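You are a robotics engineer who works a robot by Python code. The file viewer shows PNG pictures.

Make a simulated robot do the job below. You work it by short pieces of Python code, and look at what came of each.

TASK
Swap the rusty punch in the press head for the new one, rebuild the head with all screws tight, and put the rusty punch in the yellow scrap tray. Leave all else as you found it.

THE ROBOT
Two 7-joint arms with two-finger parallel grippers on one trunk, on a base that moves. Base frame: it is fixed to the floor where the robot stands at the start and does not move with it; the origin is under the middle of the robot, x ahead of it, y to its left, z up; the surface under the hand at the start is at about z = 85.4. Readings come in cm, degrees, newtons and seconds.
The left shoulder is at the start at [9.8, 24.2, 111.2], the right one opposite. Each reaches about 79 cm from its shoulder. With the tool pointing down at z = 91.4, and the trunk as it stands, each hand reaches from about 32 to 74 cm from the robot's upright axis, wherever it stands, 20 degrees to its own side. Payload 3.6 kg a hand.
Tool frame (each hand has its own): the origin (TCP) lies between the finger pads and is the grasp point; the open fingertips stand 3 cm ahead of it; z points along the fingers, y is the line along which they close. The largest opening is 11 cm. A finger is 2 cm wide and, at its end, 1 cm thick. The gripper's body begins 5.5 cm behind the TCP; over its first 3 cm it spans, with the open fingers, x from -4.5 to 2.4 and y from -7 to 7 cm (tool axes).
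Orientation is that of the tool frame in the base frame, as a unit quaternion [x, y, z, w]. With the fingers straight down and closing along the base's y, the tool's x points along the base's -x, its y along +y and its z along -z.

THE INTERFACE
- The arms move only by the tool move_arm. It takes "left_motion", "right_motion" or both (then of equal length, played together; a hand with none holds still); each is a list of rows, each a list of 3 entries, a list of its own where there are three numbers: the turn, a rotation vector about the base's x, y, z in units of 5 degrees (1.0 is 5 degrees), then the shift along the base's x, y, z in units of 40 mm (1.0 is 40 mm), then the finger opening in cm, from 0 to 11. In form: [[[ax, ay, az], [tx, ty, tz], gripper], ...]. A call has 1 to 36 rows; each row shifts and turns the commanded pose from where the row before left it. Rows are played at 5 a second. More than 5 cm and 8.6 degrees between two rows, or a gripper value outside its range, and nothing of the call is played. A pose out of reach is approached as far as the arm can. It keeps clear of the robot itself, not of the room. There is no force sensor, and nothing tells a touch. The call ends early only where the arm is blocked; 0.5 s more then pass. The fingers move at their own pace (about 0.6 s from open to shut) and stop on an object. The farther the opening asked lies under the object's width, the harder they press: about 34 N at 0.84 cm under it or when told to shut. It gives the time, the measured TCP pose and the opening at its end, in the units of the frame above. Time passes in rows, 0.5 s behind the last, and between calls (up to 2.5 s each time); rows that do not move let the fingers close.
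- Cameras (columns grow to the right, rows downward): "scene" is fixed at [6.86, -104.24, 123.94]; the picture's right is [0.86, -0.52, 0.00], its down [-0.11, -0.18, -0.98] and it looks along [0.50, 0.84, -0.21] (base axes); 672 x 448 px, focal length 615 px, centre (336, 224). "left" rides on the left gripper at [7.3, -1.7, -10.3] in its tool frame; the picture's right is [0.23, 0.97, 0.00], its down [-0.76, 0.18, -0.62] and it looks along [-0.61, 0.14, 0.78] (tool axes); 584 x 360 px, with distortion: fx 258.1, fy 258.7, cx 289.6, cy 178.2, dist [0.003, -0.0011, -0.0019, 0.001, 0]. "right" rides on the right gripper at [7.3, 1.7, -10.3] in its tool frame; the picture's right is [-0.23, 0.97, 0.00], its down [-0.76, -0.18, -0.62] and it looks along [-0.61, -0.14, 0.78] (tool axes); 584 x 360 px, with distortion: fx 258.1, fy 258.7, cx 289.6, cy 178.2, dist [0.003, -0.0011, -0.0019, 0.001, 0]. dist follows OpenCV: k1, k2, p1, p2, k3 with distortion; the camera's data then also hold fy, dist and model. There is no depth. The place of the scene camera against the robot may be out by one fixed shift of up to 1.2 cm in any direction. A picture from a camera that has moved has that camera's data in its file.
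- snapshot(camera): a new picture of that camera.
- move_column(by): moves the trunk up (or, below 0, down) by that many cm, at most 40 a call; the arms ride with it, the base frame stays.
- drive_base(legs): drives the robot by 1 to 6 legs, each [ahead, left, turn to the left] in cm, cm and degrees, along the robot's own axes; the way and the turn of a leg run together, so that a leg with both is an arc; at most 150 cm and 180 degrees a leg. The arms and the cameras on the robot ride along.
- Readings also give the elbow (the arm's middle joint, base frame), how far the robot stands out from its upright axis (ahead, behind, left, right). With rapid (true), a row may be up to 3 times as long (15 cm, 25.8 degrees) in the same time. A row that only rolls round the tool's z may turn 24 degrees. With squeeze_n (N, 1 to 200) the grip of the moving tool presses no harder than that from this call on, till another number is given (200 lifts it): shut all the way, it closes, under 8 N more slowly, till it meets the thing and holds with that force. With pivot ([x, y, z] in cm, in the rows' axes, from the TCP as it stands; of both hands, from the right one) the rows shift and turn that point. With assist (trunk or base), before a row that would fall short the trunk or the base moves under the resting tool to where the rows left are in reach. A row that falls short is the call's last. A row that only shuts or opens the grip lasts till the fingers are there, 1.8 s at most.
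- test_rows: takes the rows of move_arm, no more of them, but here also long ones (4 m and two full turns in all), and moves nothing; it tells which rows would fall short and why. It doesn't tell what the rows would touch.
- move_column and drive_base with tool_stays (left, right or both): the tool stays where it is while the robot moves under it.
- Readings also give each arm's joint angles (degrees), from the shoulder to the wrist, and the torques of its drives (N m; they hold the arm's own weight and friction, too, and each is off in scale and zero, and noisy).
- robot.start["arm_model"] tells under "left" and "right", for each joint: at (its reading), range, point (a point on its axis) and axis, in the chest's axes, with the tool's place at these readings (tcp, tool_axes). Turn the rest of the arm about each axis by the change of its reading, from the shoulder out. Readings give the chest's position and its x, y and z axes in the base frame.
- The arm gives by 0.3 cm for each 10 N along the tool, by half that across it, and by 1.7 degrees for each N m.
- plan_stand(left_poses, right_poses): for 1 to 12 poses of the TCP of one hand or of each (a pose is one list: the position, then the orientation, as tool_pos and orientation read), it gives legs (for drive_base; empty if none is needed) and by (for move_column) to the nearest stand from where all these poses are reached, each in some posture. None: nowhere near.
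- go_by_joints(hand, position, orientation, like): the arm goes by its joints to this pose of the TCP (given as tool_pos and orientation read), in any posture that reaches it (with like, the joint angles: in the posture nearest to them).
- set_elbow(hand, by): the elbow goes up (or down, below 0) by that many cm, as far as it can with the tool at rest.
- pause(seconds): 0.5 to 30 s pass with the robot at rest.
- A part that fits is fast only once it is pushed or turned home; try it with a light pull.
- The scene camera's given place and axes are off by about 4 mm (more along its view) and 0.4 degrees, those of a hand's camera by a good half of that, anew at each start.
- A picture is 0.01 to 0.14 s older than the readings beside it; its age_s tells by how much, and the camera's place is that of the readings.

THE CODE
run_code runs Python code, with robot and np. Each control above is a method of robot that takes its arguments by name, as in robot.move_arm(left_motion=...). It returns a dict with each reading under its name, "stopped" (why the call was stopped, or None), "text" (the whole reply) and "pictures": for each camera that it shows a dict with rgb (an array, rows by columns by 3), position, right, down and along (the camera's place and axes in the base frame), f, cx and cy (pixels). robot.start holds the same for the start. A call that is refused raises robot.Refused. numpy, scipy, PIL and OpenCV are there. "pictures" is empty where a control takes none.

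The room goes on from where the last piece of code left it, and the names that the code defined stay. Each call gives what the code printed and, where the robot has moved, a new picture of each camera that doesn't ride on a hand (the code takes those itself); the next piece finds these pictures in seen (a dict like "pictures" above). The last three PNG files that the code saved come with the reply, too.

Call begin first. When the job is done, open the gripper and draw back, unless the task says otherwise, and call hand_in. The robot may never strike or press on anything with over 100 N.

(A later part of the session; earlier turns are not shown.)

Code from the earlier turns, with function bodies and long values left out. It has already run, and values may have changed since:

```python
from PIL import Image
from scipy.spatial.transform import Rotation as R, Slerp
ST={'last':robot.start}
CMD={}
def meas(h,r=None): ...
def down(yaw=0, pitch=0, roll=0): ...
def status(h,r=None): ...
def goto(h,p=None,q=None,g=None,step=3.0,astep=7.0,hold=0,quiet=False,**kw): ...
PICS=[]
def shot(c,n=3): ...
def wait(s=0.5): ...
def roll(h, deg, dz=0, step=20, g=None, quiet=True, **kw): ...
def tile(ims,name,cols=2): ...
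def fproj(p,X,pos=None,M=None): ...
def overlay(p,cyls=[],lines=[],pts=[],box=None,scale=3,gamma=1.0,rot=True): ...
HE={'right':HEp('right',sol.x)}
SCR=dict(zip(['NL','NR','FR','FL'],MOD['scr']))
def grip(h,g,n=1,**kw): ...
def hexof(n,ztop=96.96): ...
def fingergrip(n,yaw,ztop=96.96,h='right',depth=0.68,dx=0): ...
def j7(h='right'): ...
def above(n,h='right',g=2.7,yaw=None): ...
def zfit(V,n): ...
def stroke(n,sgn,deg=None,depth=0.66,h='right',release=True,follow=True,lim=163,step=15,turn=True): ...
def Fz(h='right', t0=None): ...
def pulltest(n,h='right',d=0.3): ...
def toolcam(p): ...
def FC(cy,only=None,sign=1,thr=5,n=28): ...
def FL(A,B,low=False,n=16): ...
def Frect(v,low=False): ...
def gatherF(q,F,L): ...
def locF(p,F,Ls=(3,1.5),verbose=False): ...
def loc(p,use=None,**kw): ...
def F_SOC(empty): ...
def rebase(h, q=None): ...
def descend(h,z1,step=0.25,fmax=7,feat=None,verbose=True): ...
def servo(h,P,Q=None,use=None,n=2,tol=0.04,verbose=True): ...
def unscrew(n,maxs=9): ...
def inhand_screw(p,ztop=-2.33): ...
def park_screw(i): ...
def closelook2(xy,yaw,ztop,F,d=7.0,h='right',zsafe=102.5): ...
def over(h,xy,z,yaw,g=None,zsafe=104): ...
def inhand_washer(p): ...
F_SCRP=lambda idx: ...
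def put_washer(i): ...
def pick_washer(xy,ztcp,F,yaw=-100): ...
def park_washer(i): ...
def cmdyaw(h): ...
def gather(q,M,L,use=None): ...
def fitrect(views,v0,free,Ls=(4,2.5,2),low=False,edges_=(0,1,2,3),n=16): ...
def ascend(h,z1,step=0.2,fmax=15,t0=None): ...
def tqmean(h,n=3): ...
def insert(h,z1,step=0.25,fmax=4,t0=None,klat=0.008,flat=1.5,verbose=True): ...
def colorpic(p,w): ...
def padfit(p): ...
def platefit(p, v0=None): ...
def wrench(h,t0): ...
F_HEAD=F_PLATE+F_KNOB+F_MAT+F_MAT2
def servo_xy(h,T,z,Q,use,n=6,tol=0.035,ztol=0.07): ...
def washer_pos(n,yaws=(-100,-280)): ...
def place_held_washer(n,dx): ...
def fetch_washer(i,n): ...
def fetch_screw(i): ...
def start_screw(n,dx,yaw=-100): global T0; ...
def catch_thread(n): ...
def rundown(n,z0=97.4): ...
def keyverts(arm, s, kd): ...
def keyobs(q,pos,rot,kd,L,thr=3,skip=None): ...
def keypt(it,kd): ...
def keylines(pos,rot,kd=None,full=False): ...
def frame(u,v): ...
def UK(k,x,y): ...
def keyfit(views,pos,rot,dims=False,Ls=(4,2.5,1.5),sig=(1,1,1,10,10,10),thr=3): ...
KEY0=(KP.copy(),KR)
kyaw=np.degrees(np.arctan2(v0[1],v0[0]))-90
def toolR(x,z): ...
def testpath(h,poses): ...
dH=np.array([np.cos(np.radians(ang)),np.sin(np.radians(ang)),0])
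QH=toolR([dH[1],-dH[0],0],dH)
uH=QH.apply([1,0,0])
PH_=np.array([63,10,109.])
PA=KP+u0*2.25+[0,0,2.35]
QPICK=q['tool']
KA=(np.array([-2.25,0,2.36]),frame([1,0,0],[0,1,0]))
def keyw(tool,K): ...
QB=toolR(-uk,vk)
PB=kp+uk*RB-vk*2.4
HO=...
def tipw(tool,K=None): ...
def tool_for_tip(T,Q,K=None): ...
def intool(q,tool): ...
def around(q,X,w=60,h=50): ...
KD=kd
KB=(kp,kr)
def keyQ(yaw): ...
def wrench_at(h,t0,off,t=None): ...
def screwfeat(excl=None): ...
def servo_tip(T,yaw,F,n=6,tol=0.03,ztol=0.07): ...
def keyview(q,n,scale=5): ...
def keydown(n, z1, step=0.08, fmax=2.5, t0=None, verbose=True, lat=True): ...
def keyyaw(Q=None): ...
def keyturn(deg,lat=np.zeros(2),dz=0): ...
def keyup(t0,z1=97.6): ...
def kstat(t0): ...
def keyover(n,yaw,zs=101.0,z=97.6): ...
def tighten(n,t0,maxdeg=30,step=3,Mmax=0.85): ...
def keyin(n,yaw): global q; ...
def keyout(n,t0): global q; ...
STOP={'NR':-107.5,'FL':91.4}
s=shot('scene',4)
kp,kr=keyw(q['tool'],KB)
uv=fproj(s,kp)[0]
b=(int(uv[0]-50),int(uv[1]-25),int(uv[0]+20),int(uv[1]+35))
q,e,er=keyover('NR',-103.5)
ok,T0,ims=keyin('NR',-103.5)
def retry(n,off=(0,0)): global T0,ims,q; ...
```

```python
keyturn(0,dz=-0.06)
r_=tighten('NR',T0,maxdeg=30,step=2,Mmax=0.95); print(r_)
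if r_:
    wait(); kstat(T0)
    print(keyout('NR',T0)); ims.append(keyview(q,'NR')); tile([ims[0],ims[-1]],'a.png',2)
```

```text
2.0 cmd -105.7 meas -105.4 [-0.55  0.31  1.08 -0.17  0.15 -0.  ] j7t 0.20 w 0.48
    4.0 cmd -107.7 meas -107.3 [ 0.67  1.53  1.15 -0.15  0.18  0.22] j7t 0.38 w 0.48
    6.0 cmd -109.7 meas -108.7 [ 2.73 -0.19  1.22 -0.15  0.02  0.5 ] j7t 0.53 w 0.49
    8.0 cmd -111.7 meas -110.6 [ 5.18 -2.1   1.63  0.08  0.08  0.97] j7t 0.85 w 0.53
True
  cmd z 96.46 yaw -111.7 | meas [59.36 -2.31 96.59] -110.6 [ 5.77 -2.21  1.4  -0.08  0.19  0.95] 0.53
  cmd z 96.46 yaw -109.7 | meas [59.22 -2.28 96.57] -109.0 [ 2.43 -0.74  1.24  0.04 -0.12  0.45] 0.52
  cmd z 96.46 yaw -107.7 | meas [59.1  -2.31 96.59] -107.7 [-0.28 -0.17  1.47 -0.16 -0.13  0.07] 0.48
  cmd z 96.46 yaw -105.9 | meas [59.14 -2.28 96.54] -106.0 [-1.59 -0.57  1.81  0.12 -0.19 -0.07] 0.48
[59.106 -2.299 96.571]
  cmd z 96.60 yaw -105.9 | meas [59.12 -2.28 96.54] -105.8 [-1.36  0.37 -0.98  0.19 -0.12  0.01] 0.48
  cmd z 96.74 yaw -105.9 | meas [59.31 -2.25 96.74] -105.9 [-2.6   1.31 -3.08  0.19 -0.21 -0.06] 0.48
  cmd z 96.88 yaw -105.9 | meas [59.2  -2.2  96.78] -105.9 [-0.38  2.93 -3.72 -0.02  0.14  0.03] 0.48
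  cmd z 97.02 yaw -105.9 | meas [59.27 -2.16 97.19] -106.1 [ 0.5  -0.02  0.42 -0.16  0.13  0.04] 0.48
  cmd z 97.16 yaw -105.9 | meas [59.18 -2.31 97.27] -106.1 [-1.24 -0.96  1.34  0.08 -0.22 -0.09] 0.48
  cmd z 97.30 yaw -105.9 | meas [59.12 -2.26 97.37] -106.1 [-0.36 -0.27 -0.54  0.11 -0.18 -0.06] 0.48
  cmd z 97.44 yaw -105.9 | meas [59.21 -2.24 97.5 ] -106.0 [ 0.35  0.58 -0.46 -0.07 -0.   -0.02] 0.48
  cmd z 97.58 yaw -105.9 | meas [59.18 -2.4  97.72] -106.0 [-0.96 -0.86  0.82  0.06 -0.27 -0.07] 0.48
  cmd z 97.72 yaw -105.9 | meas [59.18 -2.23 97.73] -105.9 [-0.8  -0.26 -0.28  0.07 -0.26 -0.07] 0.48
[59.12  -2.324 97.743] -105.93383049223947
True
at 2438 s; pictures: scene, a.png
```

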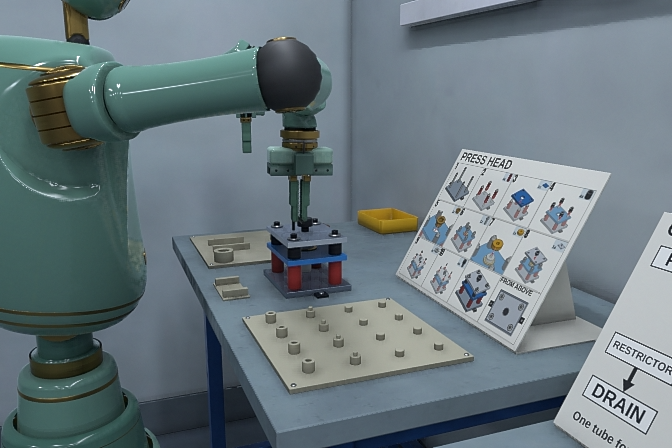

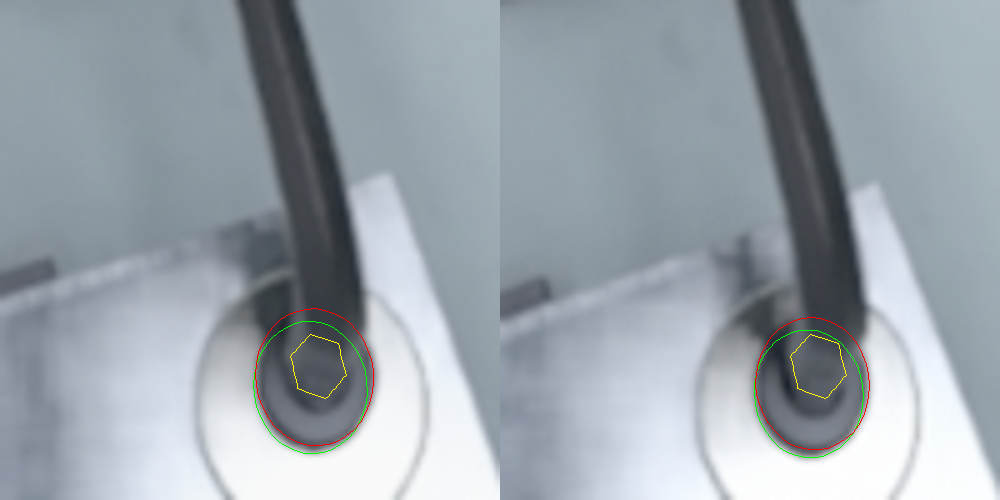

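```python
goto('right',CMD['right'][0]+[0,0,8],quiet=True); status('right'); status('left')
print(HO); print('PH_',PH_,QH.as_matrix().round(3),dH,uH); print('PB',PB,QB.as_matrix().round(3))
print('KA',KA[0],KA[1].as_matrix().round(3)); print('KB',KB[0],KB[1].as_matrix().round(3)); print('KD',KD); print('KEY0',KEY0[0],KEY0[1].as_matrix().round(3))
print(PA,kyaw,type(QPICK)); 
try: print(QPICK['tool'][0],QPICK['tool'][1].as_matrix().round(3))
except Exception as e: print(QPICK)
print(ST['last']['left_joint angles'],ST['last']['right_joint angles'])
```

```text
right t=2439.0 pos [ 57.71  -7.22 111.64] err [-0.101  0.096  0.143] rerr [-0.032 -0.08  -0.015] w 0.48 stopped None
left t=2439.0 pos [ 66.08  35.96 112.  ] err [ 0.08 -0.04 -0.  ] rerr [ 0.    -0.     0.099] w 2.97 stopped None
{'L': (array([ 63.,  10., 109.]), Rotation.from_matrix(array([[-0.927,  0.   , -0.375],
                            [ 0.375, -0.   , -0.927],
                            [-0.   , -1.   ,  0.   ]]))), 'Lm': (array([ 63.138,   9.921, 108.981]), Rotation.from_matrix(array([[-0.928, -0.004, -0.372],
                            [ 0.372, -0.001, -0.928],
                            [ 0.003, -1.   ,  0.003]]))), 'R': (array([ 59.49 ,   8.944, 111.518]), Rotation.from_matrix(array([[ 0.925, -0.38 ,  0.003],
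                            [-0.38 , -0.925,  0.005],
                            [ 0.001, -0.006, -1.   ]])))}
PH_ [ 63.  10. 109.] [[-0.927  0.    -0.375]
 [ 0.375  0.    -0.927]
 [ 0.    -1.     0.   ]] [-0.375 -0.927  0.   ] [-0.927  0.375  0.   ]
PB [ 59.463   8.925 111.453] [[ 0.926 -0.378  0.006]
 [-0.378 -0.926  0.006]
 [ 0.003 -0.008 -1.   ]]
KA [-2.25  0.    2.36] [[1. 0. 0.]
 [0. 1. 0.]
 [0. 0. 1.]]
KB [ 5.17  -0.035  2.519] [[-1.     0.     0.003]
 [ 0.003  0.023  1.   ]
 [ 0.     1.    -0.023]]
KD {'L1': np.float64(9.123009212208556), 'L2': np.float64(3.225279416615414), 'R': np.float64(0.3039906881879048)}
KEY0 [47.001  1.507 87.02 ] [[ 0.083  0.997  0.   ]
 [ 0.997 -0.083 -0.   ]
 [-0.     0.    -1.   ]]
[47.189  3.749 89.37 ] -94.78725071389869 <class 'tuple'>
(array([47.33 ,  3.7  , 89.399]), Rotation.from_matrix(array([[ 0.083,  0.997,  0.001],
                            [ 0.997, -0.083,  0.003],
                            [ 0.003,  0.001, -1.   ]])))
[98.9, 63.5, -73.2, 115.4, 149.2, -134.9, 93.0] [116.8, 36.4, -96.0, 111.1, -107.0, 109.7, -46.8]
at 2439 s; pictures: scene
```

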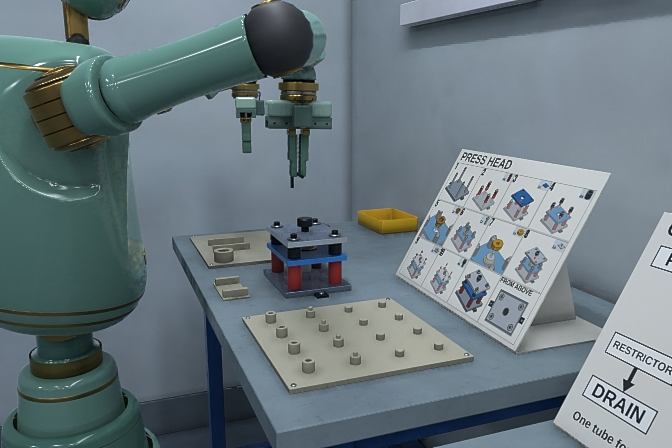

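```python
PB,QB=HO['R']
roll('right',-96,step=16); goto('right',PB+15*dH,QB,quiet=True); status('right')
testpath('left',[((63,14,111),down(-22),3),((63,12,110),down(-22),1),(PH_-2*dH,QH,10),(PH_,QH,1)])
print(ST['last']['right_joint angles'],ST['last'].get('right_elbow'))
```

```text
right t=2441.5 pos [ 54.03  -5.02 111.81] err [ 0.159 -0.056  0.292] rerr [-0.212  0.028  0.193] w 0.48 stopped None
every row is in reach
[110.4, 36.2, -84.2, 120.3, -114.2, 118.4, 56.4] [43.38, -31.56, 126.81]
at 2441 s; pictures: scene
```

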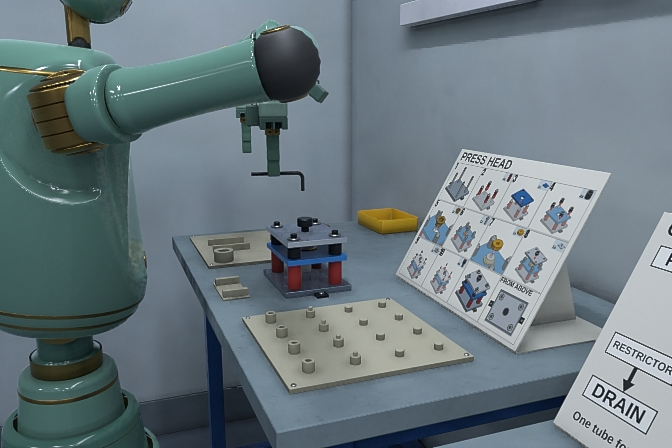

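```python
goto('left',(63,14,111),down(-22),g=2.4,quiet=True); status('left')
goto('left',(63,12,110),down(-22),quiet=True)
goto('left',PH_-2*dH,QH,astep=5.5); wait()
goto('left',PH_,QH); wait(); status('left')
print(ST['last']['left_joint angles'],ST['last'].get('left_elbow'), meas('left')[1].as_matrix().round(3))
pl=shot('left',2); pr=shot('right',2)
tile([Image.fromarray(pl['rgb']),Image.fromarray(pr['rgb'])],'a.png',2)
```

```text
left t=2443.5 pos [ 62.91  13.86 110.97] err [-0.09 -0.14 -0.03] rerr [-0.091  0.134  0.099] w 2.36 stopped None
left t=2448.2 pos [ 63.84  11.79 108.84] err [ 0.091 -0.064 -0.16 ] rerr [-0.144  0.11   0.064] w 2.36 stopped None
left t=2449.4 pos [ 62.98   9.86 109.02] err [-0.02 -0.14  0.02] rerr [-0.049  0.174 -0.   ] w 2.36 stopped None
left t=2449.9 pos [ 62.99   9.89 109.02] err [-0.01 -0.11  0.02] rerr [-0.049  0.174  0.159] w 2.36 stopped None
[39.2, 26.3, -28.5, 101.2, 143.1, -81.5, 50.8] [49.76, 45.7, 98.58] [[-0.928 -0.003 -0.372]
 [ 0.372 -0.001 -0.928]
 [ 0.003 -1.     0.002]]
at 2450 s; pictures: scene, a.png
```

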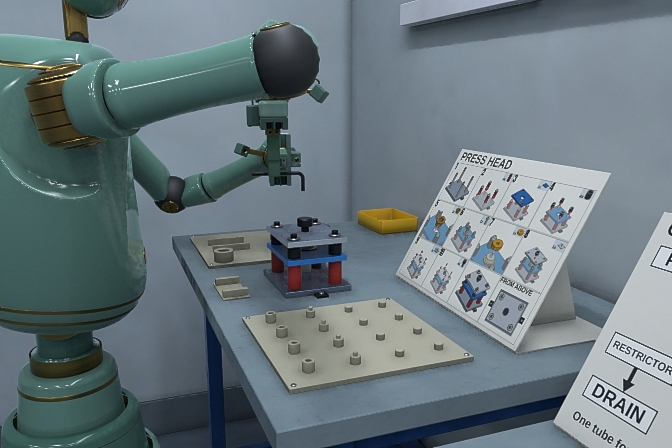

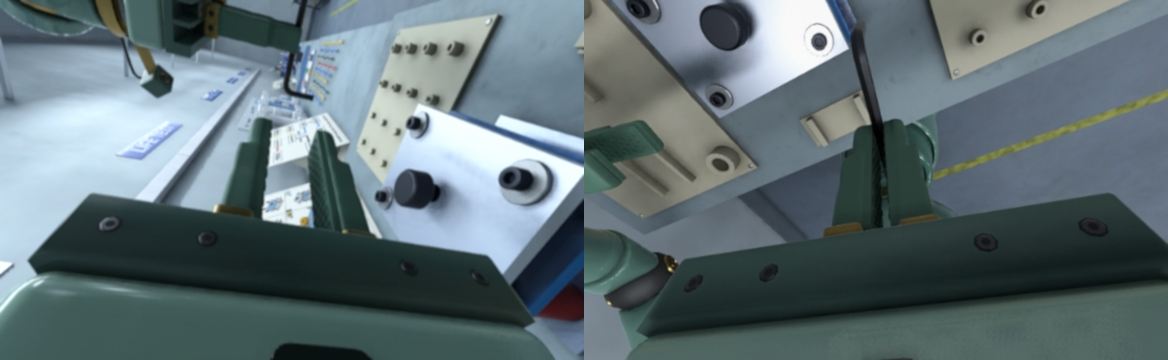

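```python
def key_in_left():
    Lp,Lq=meas('left'); kp,kr=keyw(meas('right'),KB); return Lq.inv().apply(kp-Lp),Lq.inv()*kr
def leftview():
    p=shot('left',3); 
    return p
Lp,Lq=meas('left'); kp,kr=keyw((Lp,Lq),KA); Qt=kr*KB[1].inv(); Pt=kp-Qt.apply(KB[0]); print(Pt,PB,(Qt*QB.inv()).as_rotvec(degrees=True))
goto('right',Pt+3*dH,Qt,step=2,quiet=True); wait(); status('right')
kpl,krl=key_in_left(); print(kpl,krl.as_rotvec(degrees=True))
pl=shot('left',3); pr=shot('right',3)
print(HE)
kp,kr=keyw(meas('right'),KB)
tile([overlay(pl,[],keylines(kp,kr),box=(200,0,400,200),scale=3.5,gamma=.7,rot=False),overlay(pr,[],keylines(kp,kr),box=(160,0,360,200),scale=3.5,gamma=.7,rot=False)],'a.png',2)
```

```text
[ 59.38    8.716 111.551] [ 59.49    8.944 111.518] [ 0.85  -0.134  0.35 ]
right t=2452.0 pos [ 58.32   5.93 111.6 ] err [ 0.063 -0.004  0.049] rerr [-0.008  0.184  0.318] w 0.48 stopped None
[-2.294 -0.028  5.315] [ 0.076 -0.318 -0.167]
{'right': (array([ 7.221,  1.237, -9.951]), Rotation.from_matrix(array([[-0.23 , -0.761, -0.607],
                            [ 0.973, -0.181, -0.142],
                            [-0.002, -0.623,  0.782]]))), 'left': (array([  7.338,  -1.779, -10.259]), Rotation.from_matrix(array([[ 0.228, -0.763, -0.605],
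                            [ 0.974,  0.179,  0.142],
                            [ 0.   , -0.621,  0.784]])))}
at 2452 s; pictures: scene, a.png
```

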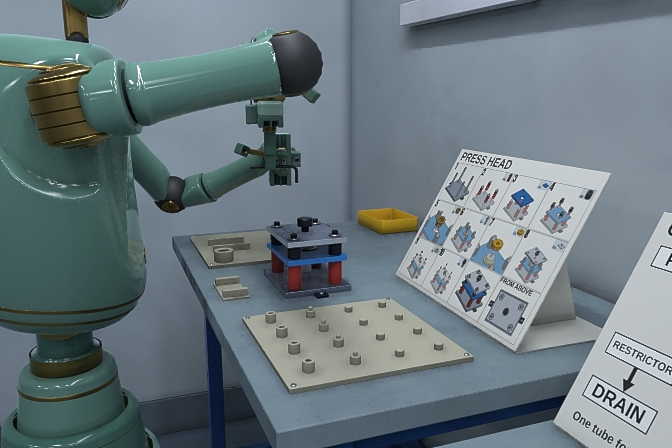

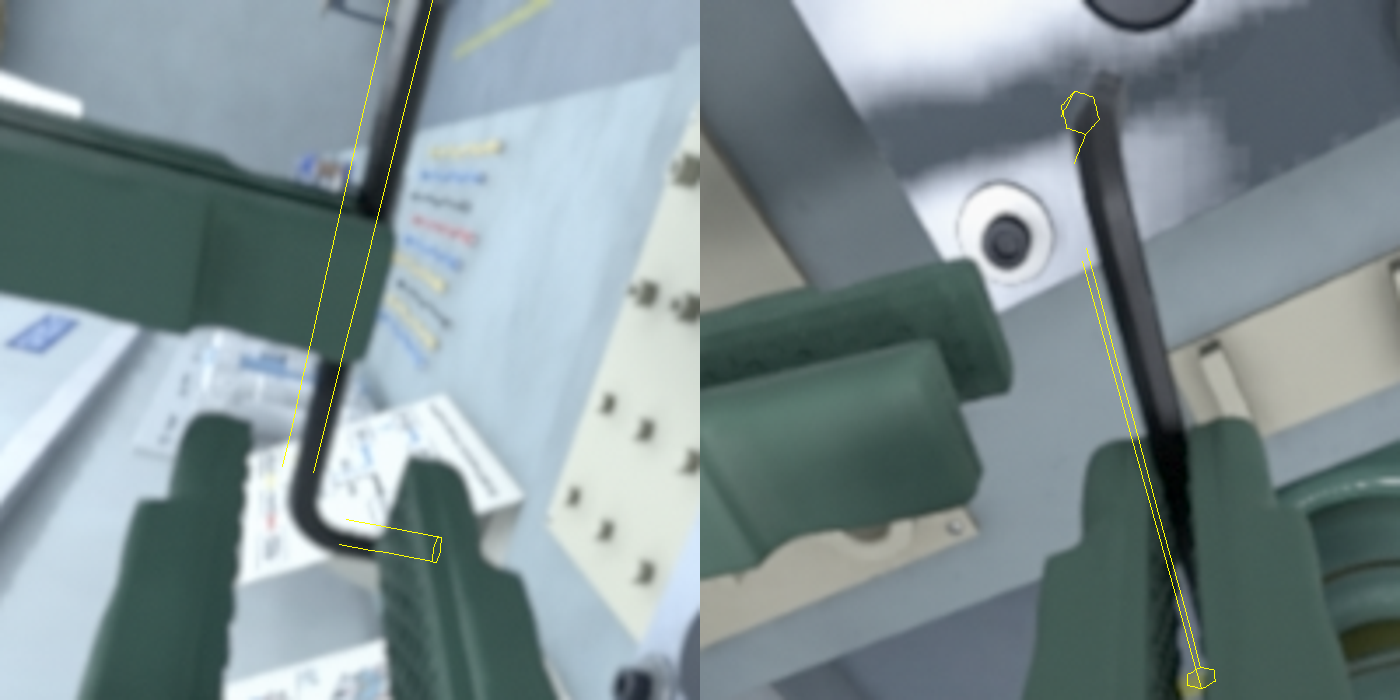

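```python
def calv(p,tool=None):
    h=p['cam']; P,Q=tool or p['tcp']; q=dict(p); q['position']=P+Q.apply(HE[h][0]); M=(Q*HE[h][1]).as_matrix()
    q['right'],q['down'],q['along']=M[:,0],M[:,1],M[:,2]; q['tool']=(P,Q); return q
ql,qr=calv(pl),calv(pr)
def fingerlines(tool,w):
    P,Q=tool; L=[]
    for s in (1,-1):
        c=[P+Q.apply([x,s*w/2,z]) for x,z in ((-1,0),(-1,3),(1,3),(1,0))]
        L+=[(c[i],c[i+1]) for i in range(3)]
    return L
FL_=fingerlines(meas('left'),2.36)
tile([overlay(ql,[],keylines(kp,kr)+FL_,box=(200,0,400,200),scale=3.5,gamma=.7,rot=False),overlay(qr,[],keylines(kp,kr)+FL_,box=(160,0,360,200),scale=3.5,gamma=.7,rot=False)],'a.png',2)
```

```text
at 2452 s; pictures: a.png
```

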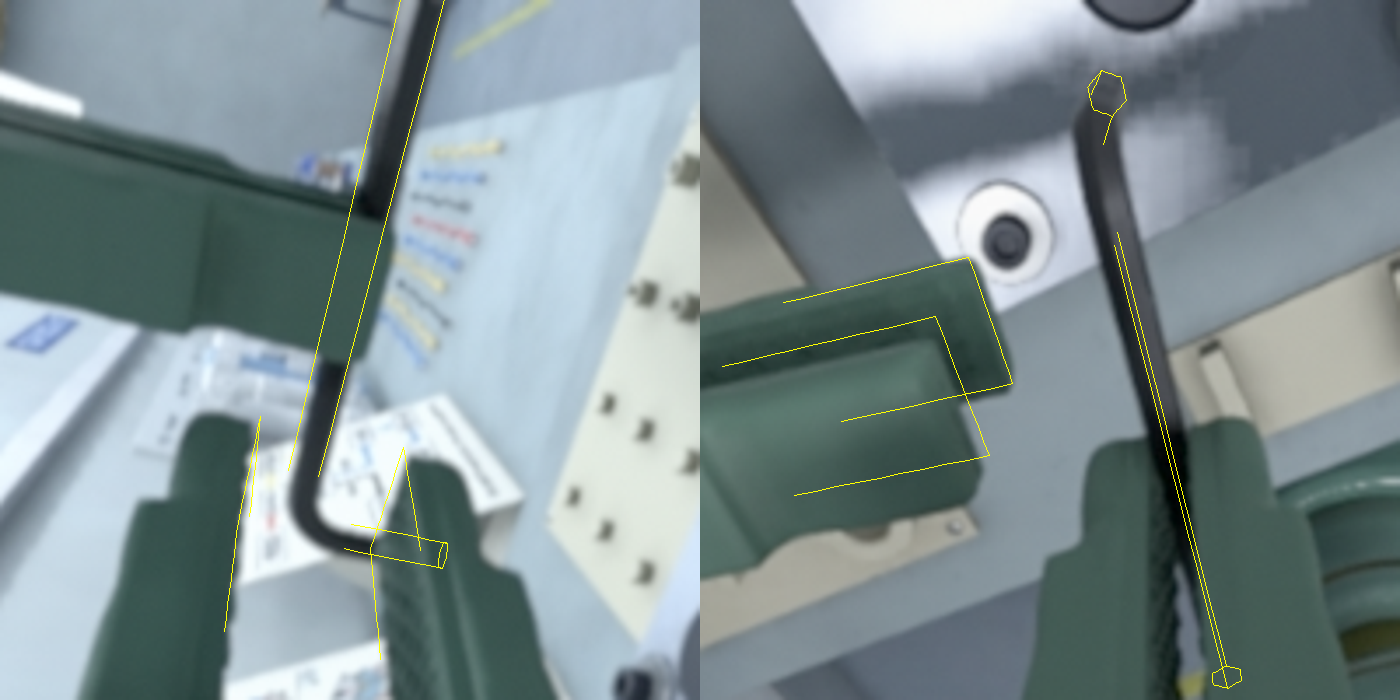

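```python
goto('right',Pt,Qt,step=0.8,quiet=True); wait(); status('right')
kpl,krl=key_in_left(); print(kpl,krl.as_rotvec(degrees=True))
ql,qr=calv(shot('left',3)),calv(shot('right',3))
kp,kr=keyw(meas('right'),KB); FL_=fingerlines(meas('left'),2.36)
fk_=keyfit([ql],kp,kr,sig=(.3,.3,.3,.5,.5,.5)); Lp,Lq=meas('left'); print(Lq.inv().apply(fk_[0]-Lp),(Lq.inv()*fk_[1]).as_rotvec(degrees=True))
tile([overlay(ql,[],keylines(kp,kr)+FL_,box=(200,0,400,200),scale=3.5,gamma=.7,rot=False),overlay(qr,[],keylines(kp,kr)+FL_,box=(160,0,360,200),scale=3.5,gamma=.7,rot=False)],'a.png',2)
```

```text
right t=2453.5 pos [ 59.46   8.83 111.48] err [ 0.08   0.114 -0.071] rerr [-0.008  0.184  0.318] w 0.48 stopped None
[-2.357  0.046  2.381] [ 0.076 -0.318 -0.167]
keyfit n [29] med 0.28 sd [0.01 0.04 0.01 0.5  0.48 0.12]
[-2.416  0.068  2.309] [ 0.058 -0.205 -0.234]
at 2454 s; pictures: scene, a.png
```

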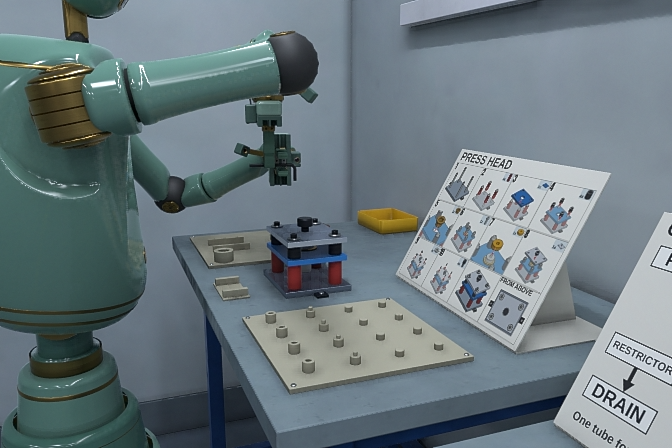

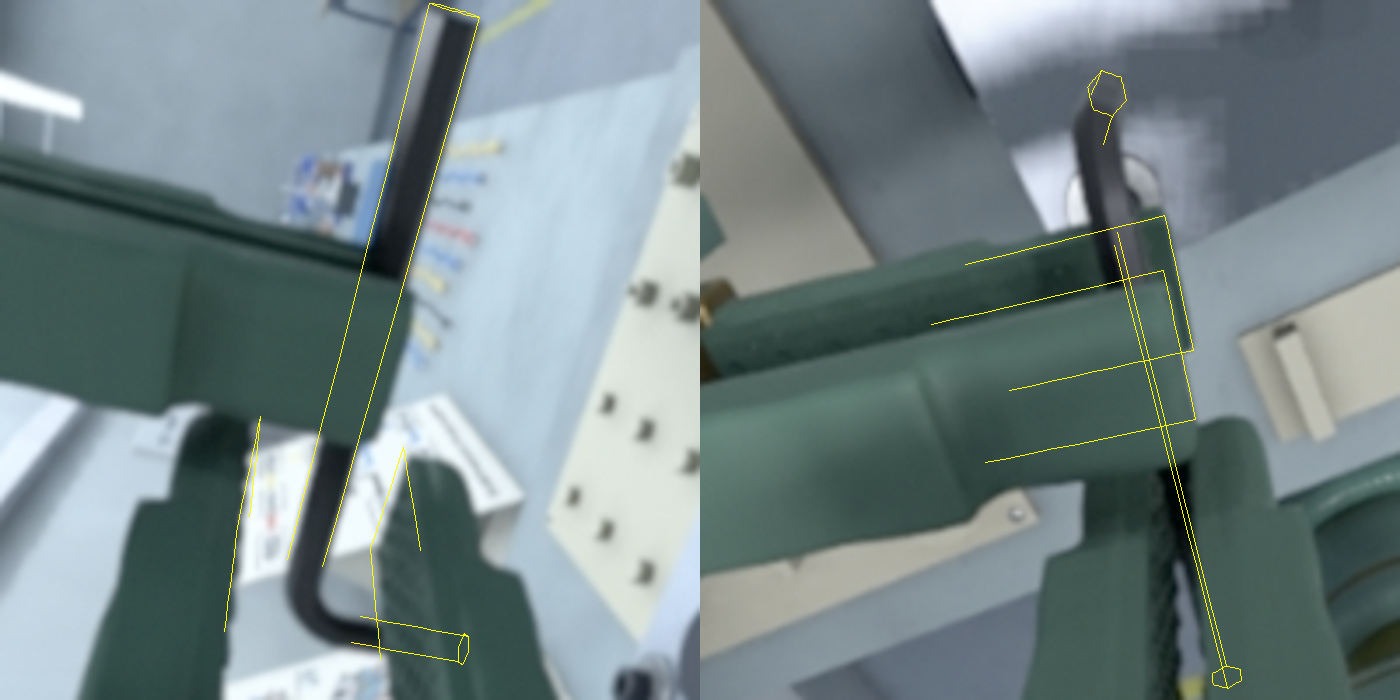

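```python
goto('right',CMD['right'][0]+0.1*uH+[0,0,0.05],quiet=True); wait()
print(key_in_left()[0])
tr0=tqmean('right',2)
grip('left',1.2,squeeze_n=15); grip('left',0,n=2,squeeze_n=15); wait(); status('left'); print(Fz('right',tr0))
ql,qr=calv(shot('left',3)),calv(shot('right',3))
kp,kr=keyw(meas('right'),KB); FL_=fingerlines(meas('left'),ST['last']['left_width'])
fk_=keyfit([ql],kp,kr,sig=(.3,.3,.3,.5,.5,.5)); Lp,Lq=meas('left'); print(Lq.inv().apply(fk_[0]-Lp),(Lq.inv()*fk_[1]).as_rotvec(degrees=True))
tile([overlay(ql,[],keylines(kp,kr)+FL_,box=(200,0,400,200),scale=3.5,gamma=.7,rot=False),overlay(qr,[],keylines(kp,kr)+FL_,box=(160,0,360,200),scale=3.5,gamma=.7,rot=False)],'a.png',2)
```

```text
[-2.323 -0.084  2.405]
left t=2456.3 pos [ 62.89   9.99 108.9 ] err [-0.11 -0.01 -0.1 ] rerr [ 0.031  0.159 -0.016] w 1.15 stopped None
left t=2457.0 pos [ 62.94   9.98 108.94] err [-0.06 -0.02 -0.06] rerr [-0.113  0.27   0.064] w 0.63 stopped None
left t=2457.6 pos [ 62.94   9.98 108.93] err [-0.06 -0.02 -0.07] rerr [-0.082  0.429  0.064] w 0.63 stopped None
[ 2.261 -0.389 -1.593]
keyfit n [11] med 0.17 sd [0.29 0.2  0.05 0.5  0.49 0.34]
[-2.125 -0.11   2.016] [-0.084 -0.363  0.176]
at 2458 s; pictures: scene, a.png
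```

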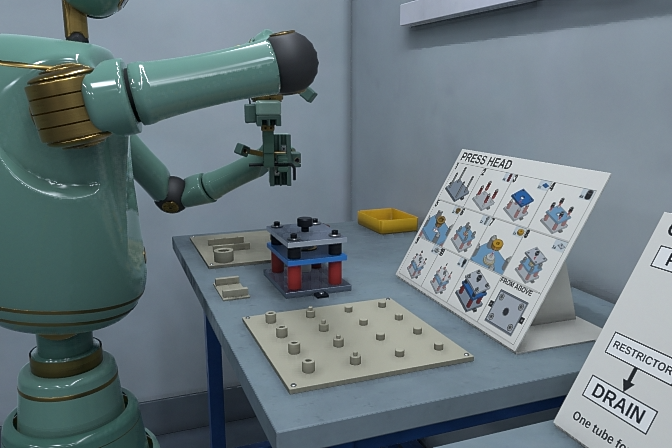

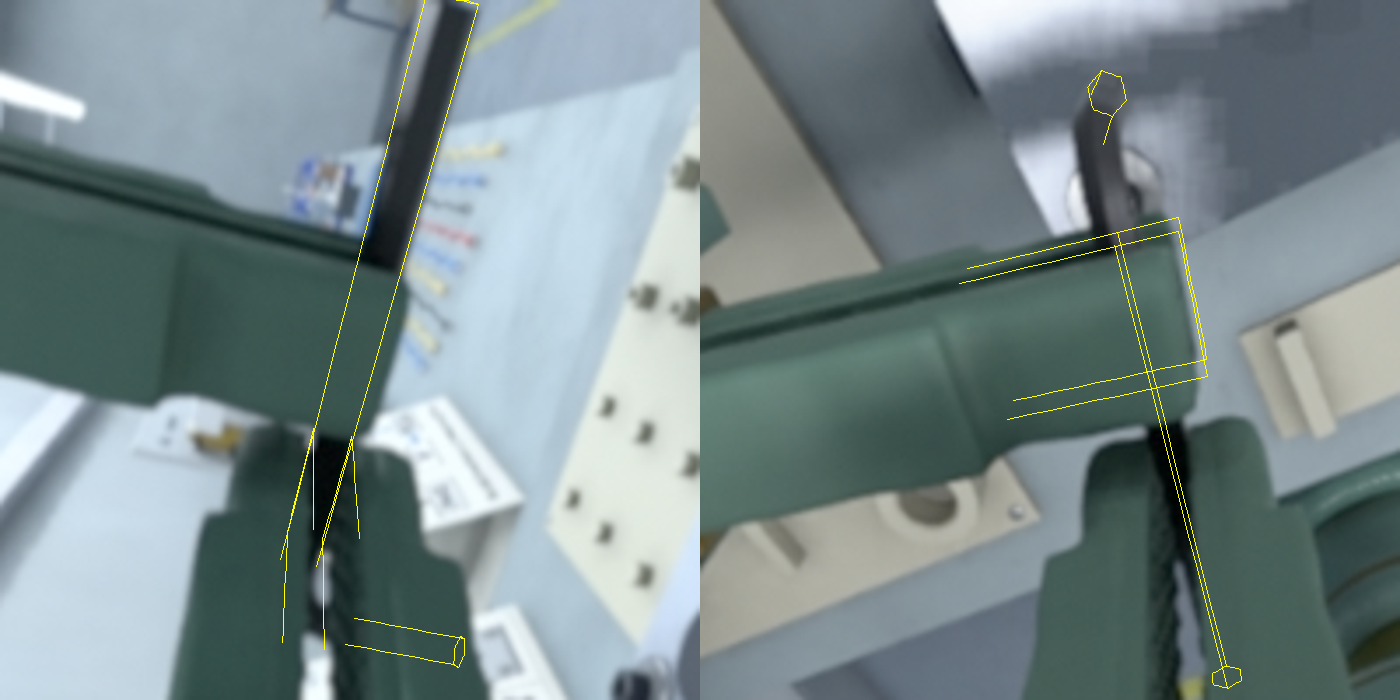

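```python
KA1=(np.array([-2.33,0,2.33]),R.identity())
grip('right',2.0,n=2); wait(); status('left')
goto('right',CMD['right'][0]+[0,0,3.0],step=1.0,quiet=True); 
goto('right',CMD['right'][0]+5*dH+[0,0,1],step=1.5,quiet=True); wait(); status('right'); status('left')
ql,qr=calv(shot('left',3)),calv(shot('right',3))
kp,kr=keyw(meas('left'),KA1); FL_=fingerlines(meas('left'),ST['last']['left_width'])
fk_=keyfit([ql,qr],kp,kr,sig=(.3,.3,.3,5,5,5)); Lp,Lq=meas('left'); print(Lq.inv().apply(fk_[0]-Lp),(Lq.inv()*fk_[1]).as_rotvec(degrees=True))
tile([overlay(ql,[],keylines(kp,kr)+FL_,box=(200,0,400,200),scale=3.5,gamma=.7,rot=False),overlay(qr,[],keylines(kp,kr)+FL_,box=(100,0,300,200),scale=3.5,gamma=.7,rot=False)],'a.png',2)
```

```text
right t=2458.3 pos [ 59.36   8.94 111.56] err [ 0.072  0.187 -0.041] rerr [-0.029  0.071  0.317] w 1.98 stopped None
left t=2458.9 pos [ 62.89   9.95 108.92] err [-0.11 -0.05 -0.08] rerr [-0.113  0.27  -0.095] w 0.63 stopped None
right t=2461.6 pos [ 57.58   4.21 115.67] err [0.165 0.093 0.069] rerr [-0.164 -0.018  0.203] w 1.98 stopped None
left t=2461.6 pos [ 62.9    9.95 108.92] err [-0.1  -0.05 -0.08] rerr [-0.113  0.27  -0.095] w 0.63 stopped None
keyfit n [27, 40] med 0.41 sd [0.01 0.03 0.02 0.7  0.31 0.17]
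[-2.424 -0.096  2.098] [ 0.327 -0.652  0.319]
at 2462 s; pictures: scene, a.png
```

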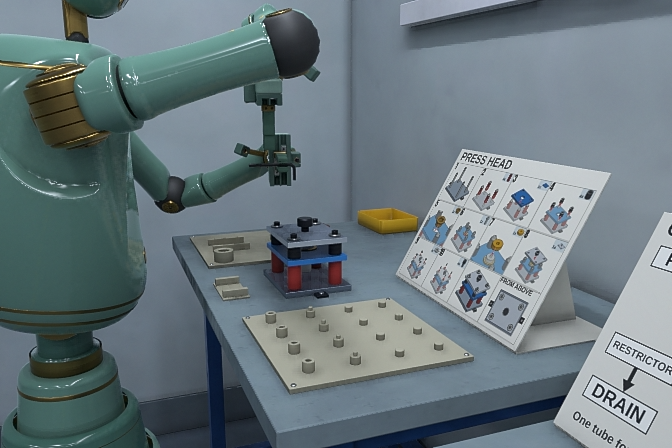

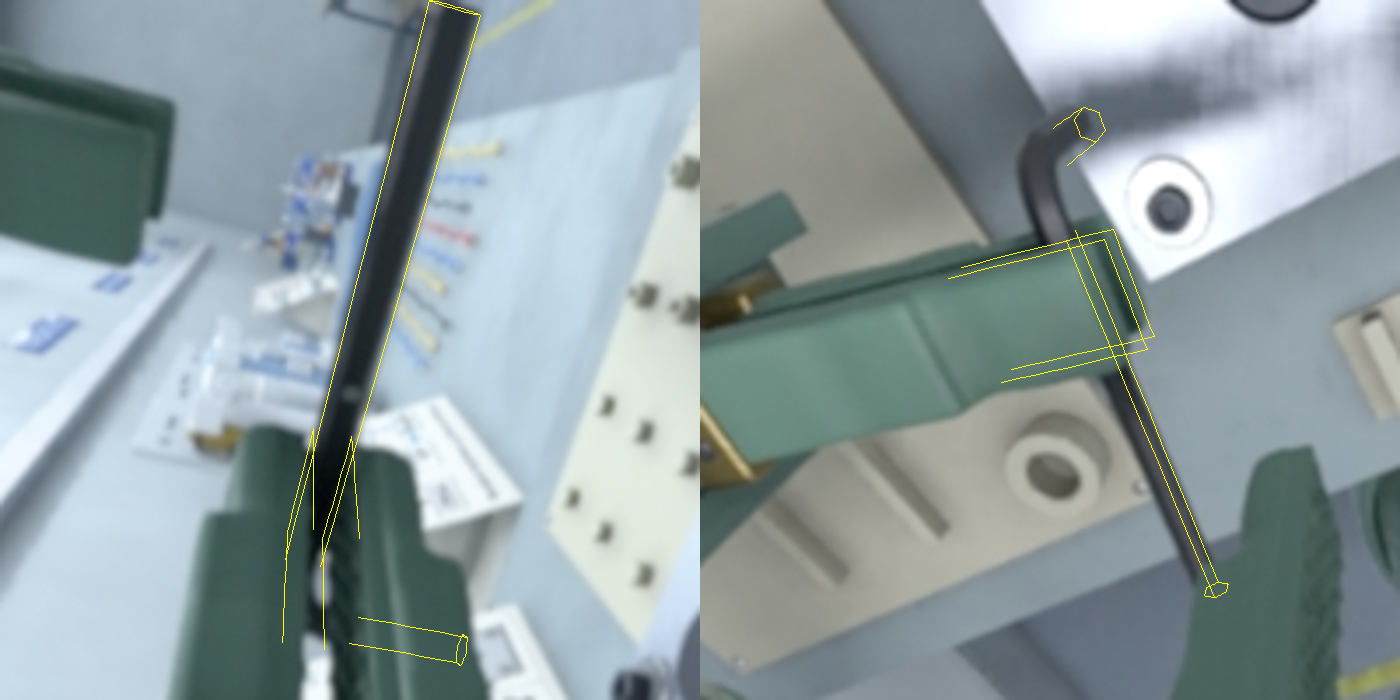

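```python
KA1=(np.array([-2.37,0,2.30]),R.identity())
goto('right',(50,-22,115),quiet=True); status('right')
goto('left',PH_-2*dH,QH,quiet=True)
goto('left',(63,12,110),down(-22),astep=5); wait(); print(ST['last']['left_joint angles'])
Qp=KEY0[1]*KA1[1].inv(); Pp=KEY0[0]-Qp.apply(KA1[0]); print(Pp,QPICK[0])
testpath('left',[((55,10,108),down(-60),3),(np.r_[Pp[:2],104],Qp,3),(Pp,Qp,3)])
```

```text
right t=2464.1 pos [ 50.12 -22.11 114.78] err [ 0.12 -0.11 -0.22] rerr [-0.164 -0.018  0.203] w 1.98 stopped None
left t=2468.7 pos [ 62.99  12.06 109.86] err [-0.01  0.06 -0.14] rerr [-0.112  0.022  0.212] w 0.63 stopped None
[100.4, 23.8, -80.4, 104.1, 139.0, -123.9, 113.8]
[47.199  3.868 89.32 ] [47.33   3.7   89.399]
every row is in reach
at 2469 s; pictures: scene
```

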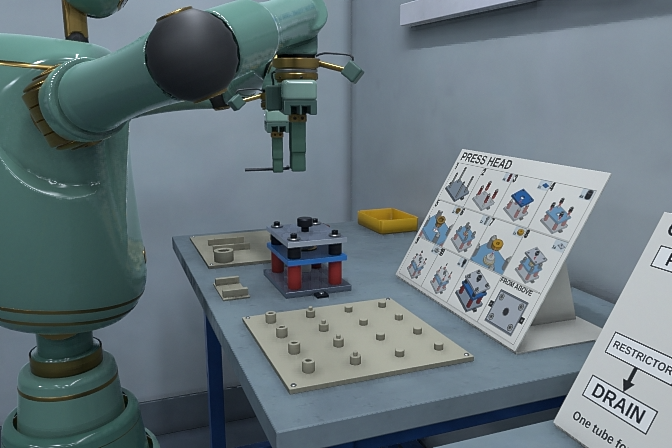

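```python
goto('left',(55,10,108),down(-60),quiet=True); goto('left',np.r_[Pp[:2],104],Qp,quiet=True); goto('left',np.r_[Pp[:2],93],Qp,step=2); wait()
p=shot('left',3)
try:
    q=loc(p,F_HEAD); print(q['tool'][0],meas('left')[0],(q['tool'][1]*Qp.inv()).as_rotvec(degrees=True))
except Exception as e: print('loc',e); q=calv(p)
cands=[(x['id'],x['tcp'][0].round(2),x['width']) for x in PICS if x['cam']=='left' and np.linalg.norm(x['tcp'][0][:2]-Pp[:2])<2]
print(cands)
print(ST['last']['left_joint angles'],ST['last']['left_width'])
kp,kr=keyw(q['tool'],KA1)
tile([overlay(q,[],keylines(*KEY0)+keylines(kp,kr),box=(150,0,450,220),scale=3,gamma=.7,rot=False)],'a.png',1)
```

```text
left t=2473.8 pos [47.24  3.98 92.87] err [ 0.041  0.112 -0.13 ] rerr [-0.155  0.169  0.251] w 0.63 stopped None
[47.3    4.01  93.059] [47.24  3.97 92.9 ] [-0.257  0.03   0.255]
Traceback (most recent call last):
  File "code146", line 6, in <module>
    cands=[(x['id'],x['tcp'][0].round(2),x['width']) for x in PICS if x['cam']=='left' and np.linalg.norm(x['tcp'][0][:2]-Pp[:2])<2]
                                                                      ~^^^^^^^
KeyError: 'cam'
at 2474 s; pictures: scene
```

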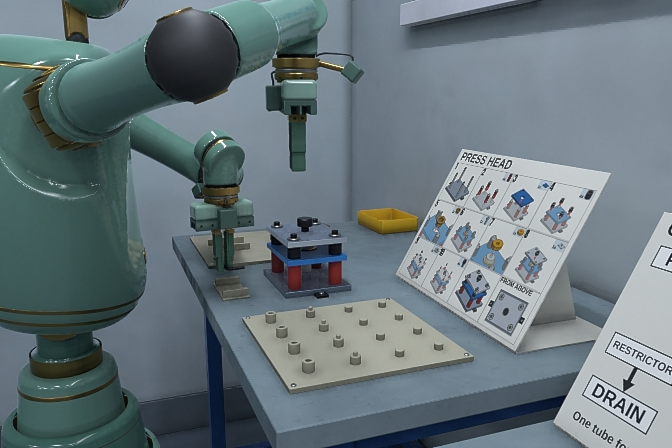

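```python
cands=[(x['id'],x['tcp'][0].round(2),x.get('width')) for x in PICS if x.get('cam')=='left' and 'tcp' in x and np.linalg.norm(x['tcp'][0][:2]-Pp[:2])<2]
print(cands)
print(ST['last']['left_joint angles'],ST['last']['left_width'])
kp,kr=keyw(q['tool'],KA1)
ims=[overlay(q,[],keylines(*KEY0)+keylines(kp,kr),box=(150,0,450,220),scale=2.2,gamma=.7,rot=False)]
for c in cands[:-1][:4]: ims.append(overlay(calv(PICS[c[0]]),[],[],box=(150,0,450,220),scale=2.2,gamma=.7,rot=False))
tile(ims,'a.png',3)
```

```text
[(777, array([46.91,  3.7 , 93.51]), 2.43), (778, array([47.3 ,  3.77, 90.74]), 2.43), (779, array([47.17,  3.84, 90.55]), 2.43), (780, array([47.19,  3.8 , 90.54]), 2.43), (781, array([47.36,  3.69, 89.39]), 0.63), (782, array([47.18,  3.55, 90.3 ]), 0.63), (922, array([47.24,  3.97, 92.9 ]), 0.63)]
[64.1, 3.9, -81.1, 113.3, 112.7, -136.8, 70.7] 0.63
at 2474 s; pictures: a.png
```

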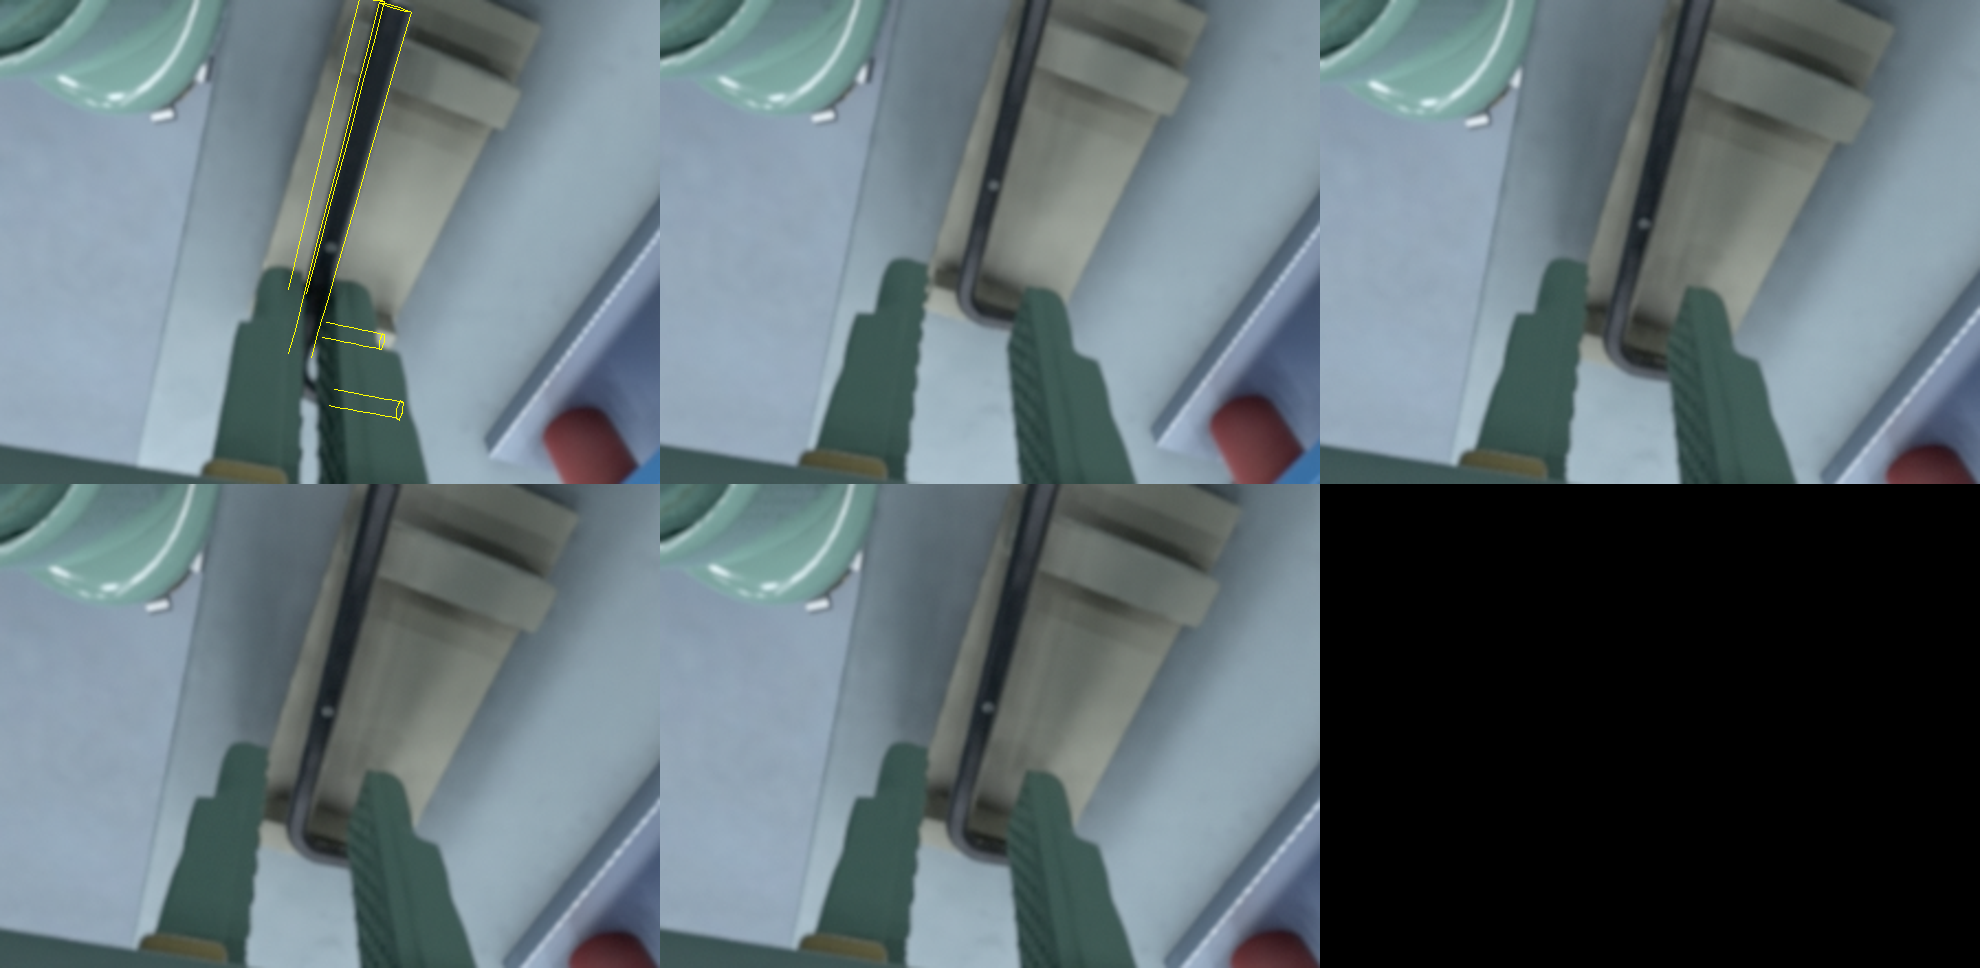

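```python
rebase('left')
goto('left',np.r_[Pp[:2]+[0.05,-0.03],90.4],Qp,step=1,quiet=True); wait()
for i in (780,781,782):
    try: qq=loc(PICS[i],F_HEAD); print(i,qq['tool'][0],PICS[i]['tcp'][0])
    except Exception as e: print(i,e)
p=shot('left',3); q=loc(p,F_HEAD); print(q['tool'][0],meas('left')[0])
kp,kr=keyw(q['tool'],KA1); print(kp,KEY0[0])
bx=(150,0,450,220)
tile([overlay(q,[],keylines(*KEY0),box=bx,scale=2.2,gamma=.7,rot=False),overlay(calv(PICS[780]),[],keylines(*KEY0),box=bx,scale=2.2,gamma=.7,rot=False),overlay(calv(PICS[782]),[],keylines(*KEY0),box=bx,scale=2.2,gamma=.7,rot=False)],'a.png',3)
```

```text
780 [47.226  3.737 90.541] [47.19  3.8  90.54]
781 [47.33   3.7   89.399] [47.36  3.69 89.39]
782 [47.216  3.615 90.357] [47.18  3.55 90.3 ]
[47.28   3.671 90.473] [47.35  3.76 90.45]
[47.074  1.32  88.163] [47.001  1.507 87.02 ]
at 2476 s; pictures: scene, a.png
```

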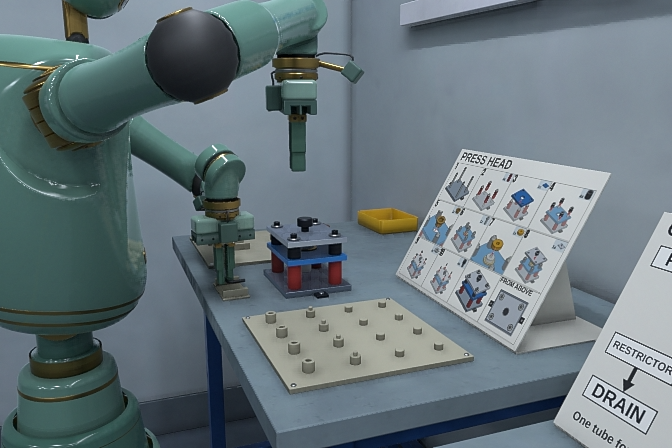

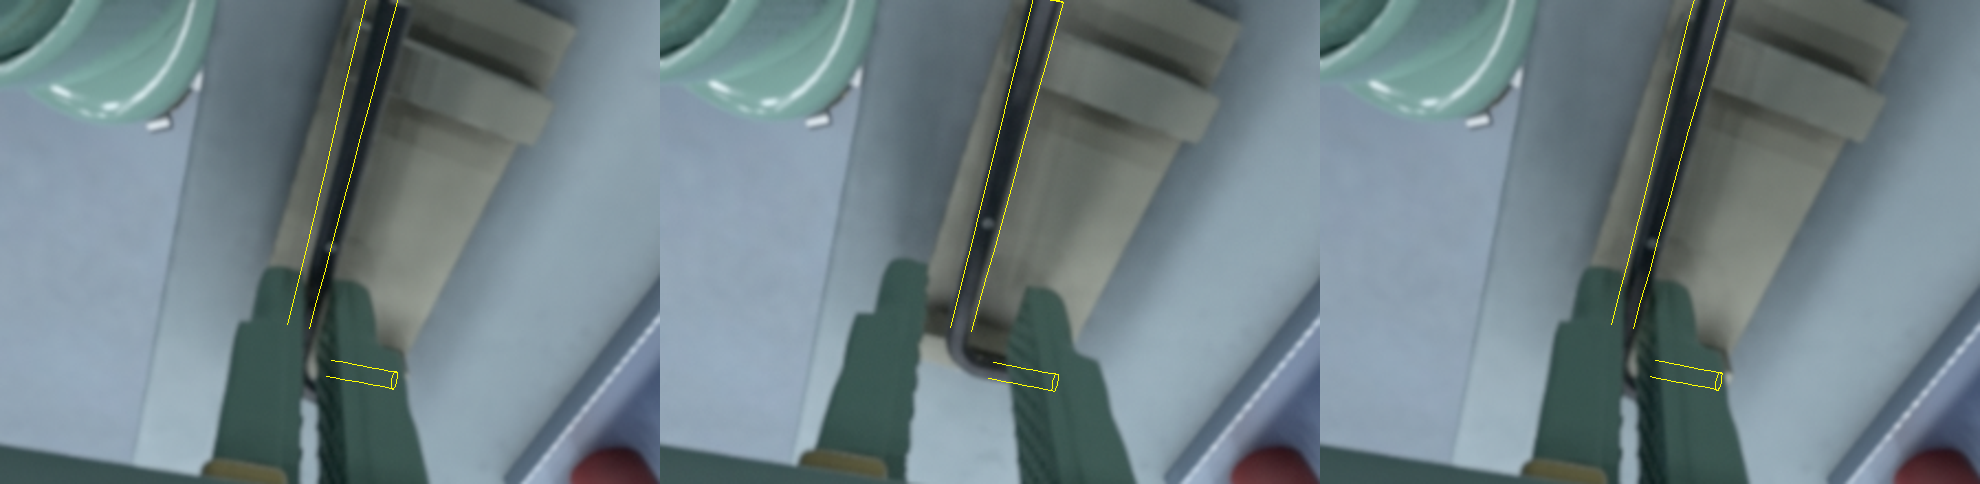

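```python
rebase('left',q)
goto('left',np.r_[Pp[0]+0.03,Pp[1]+0.03,89.85],Qp,step=0.4,quiet=True); wait()
p=shot('left',3); q=loc(p,F_HEAD); kp,kr=keyw(q['tool'],KA1); print(q['tool'][0],meas('left')[0],kp,KEY0[0])
rebase('left',q); e=KEY0[0][:2]+[0.03,0.03]-kp[:2]
if np.abs(e).max()>0.08: goto('left',CMD['left'][0]+np.r_[e*0.7,0],quiet=True)
ok=insert('left',89.30,step=0.1,fmax=2.0)
p=shot('left',3); q=loc(p,F_HEAD); kp,kr=keyw(q['tool'],KA1); print(ok,q['tool'][0],meas('left')[0],kp,KEY0[0])
tile([overlay(q,[],keylines(*KEY0),box=bx,scale=2.2,gamma=.7,rot=False),overlay(calv(PICS[781]),[],keylines(*KEY0),box=bx,scale=2.2,gamma=.7,rot=False)],'a.png',2)
```

```text
[47.112  3.937 89.931] [47.11  3.93 89.92] [46.912  1.576 87.631] [47.001  1.507 87.02 ]
   [47.2   3.91 89.83] [47.05  3.78 89.81] [-0.   0.8  1.3]
   [47.2   3.91 89.73] [47.13  3.87 89.72] [-0.2  1.1  1. ]
   [47.2   3.91 89.63] [47.35  3.81 89.61] [0.1 0.5 0.4]
   [47.2   3.91 89.53] [47.34  3.81 89.62] [-0.  -0.3 -0.1]
   [47.2   3.91 89.43] [47.17  3.95 89.61] [ 0.1 -0.3 -0.1]
   [47.2   3.91 89.33] [47.3   3.91 89.33] [-0.5 -1.2  2.3]
  contact [0.2 0.3 2.4] [47.28  3.94 89.33]
False [47.284  3.894 89.421] [47.28  3.94 89.33] [47.087  1.539 87.113] [47.001  1.507 87.02 ]
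at 2483 s; pictures: scene, a.png
```

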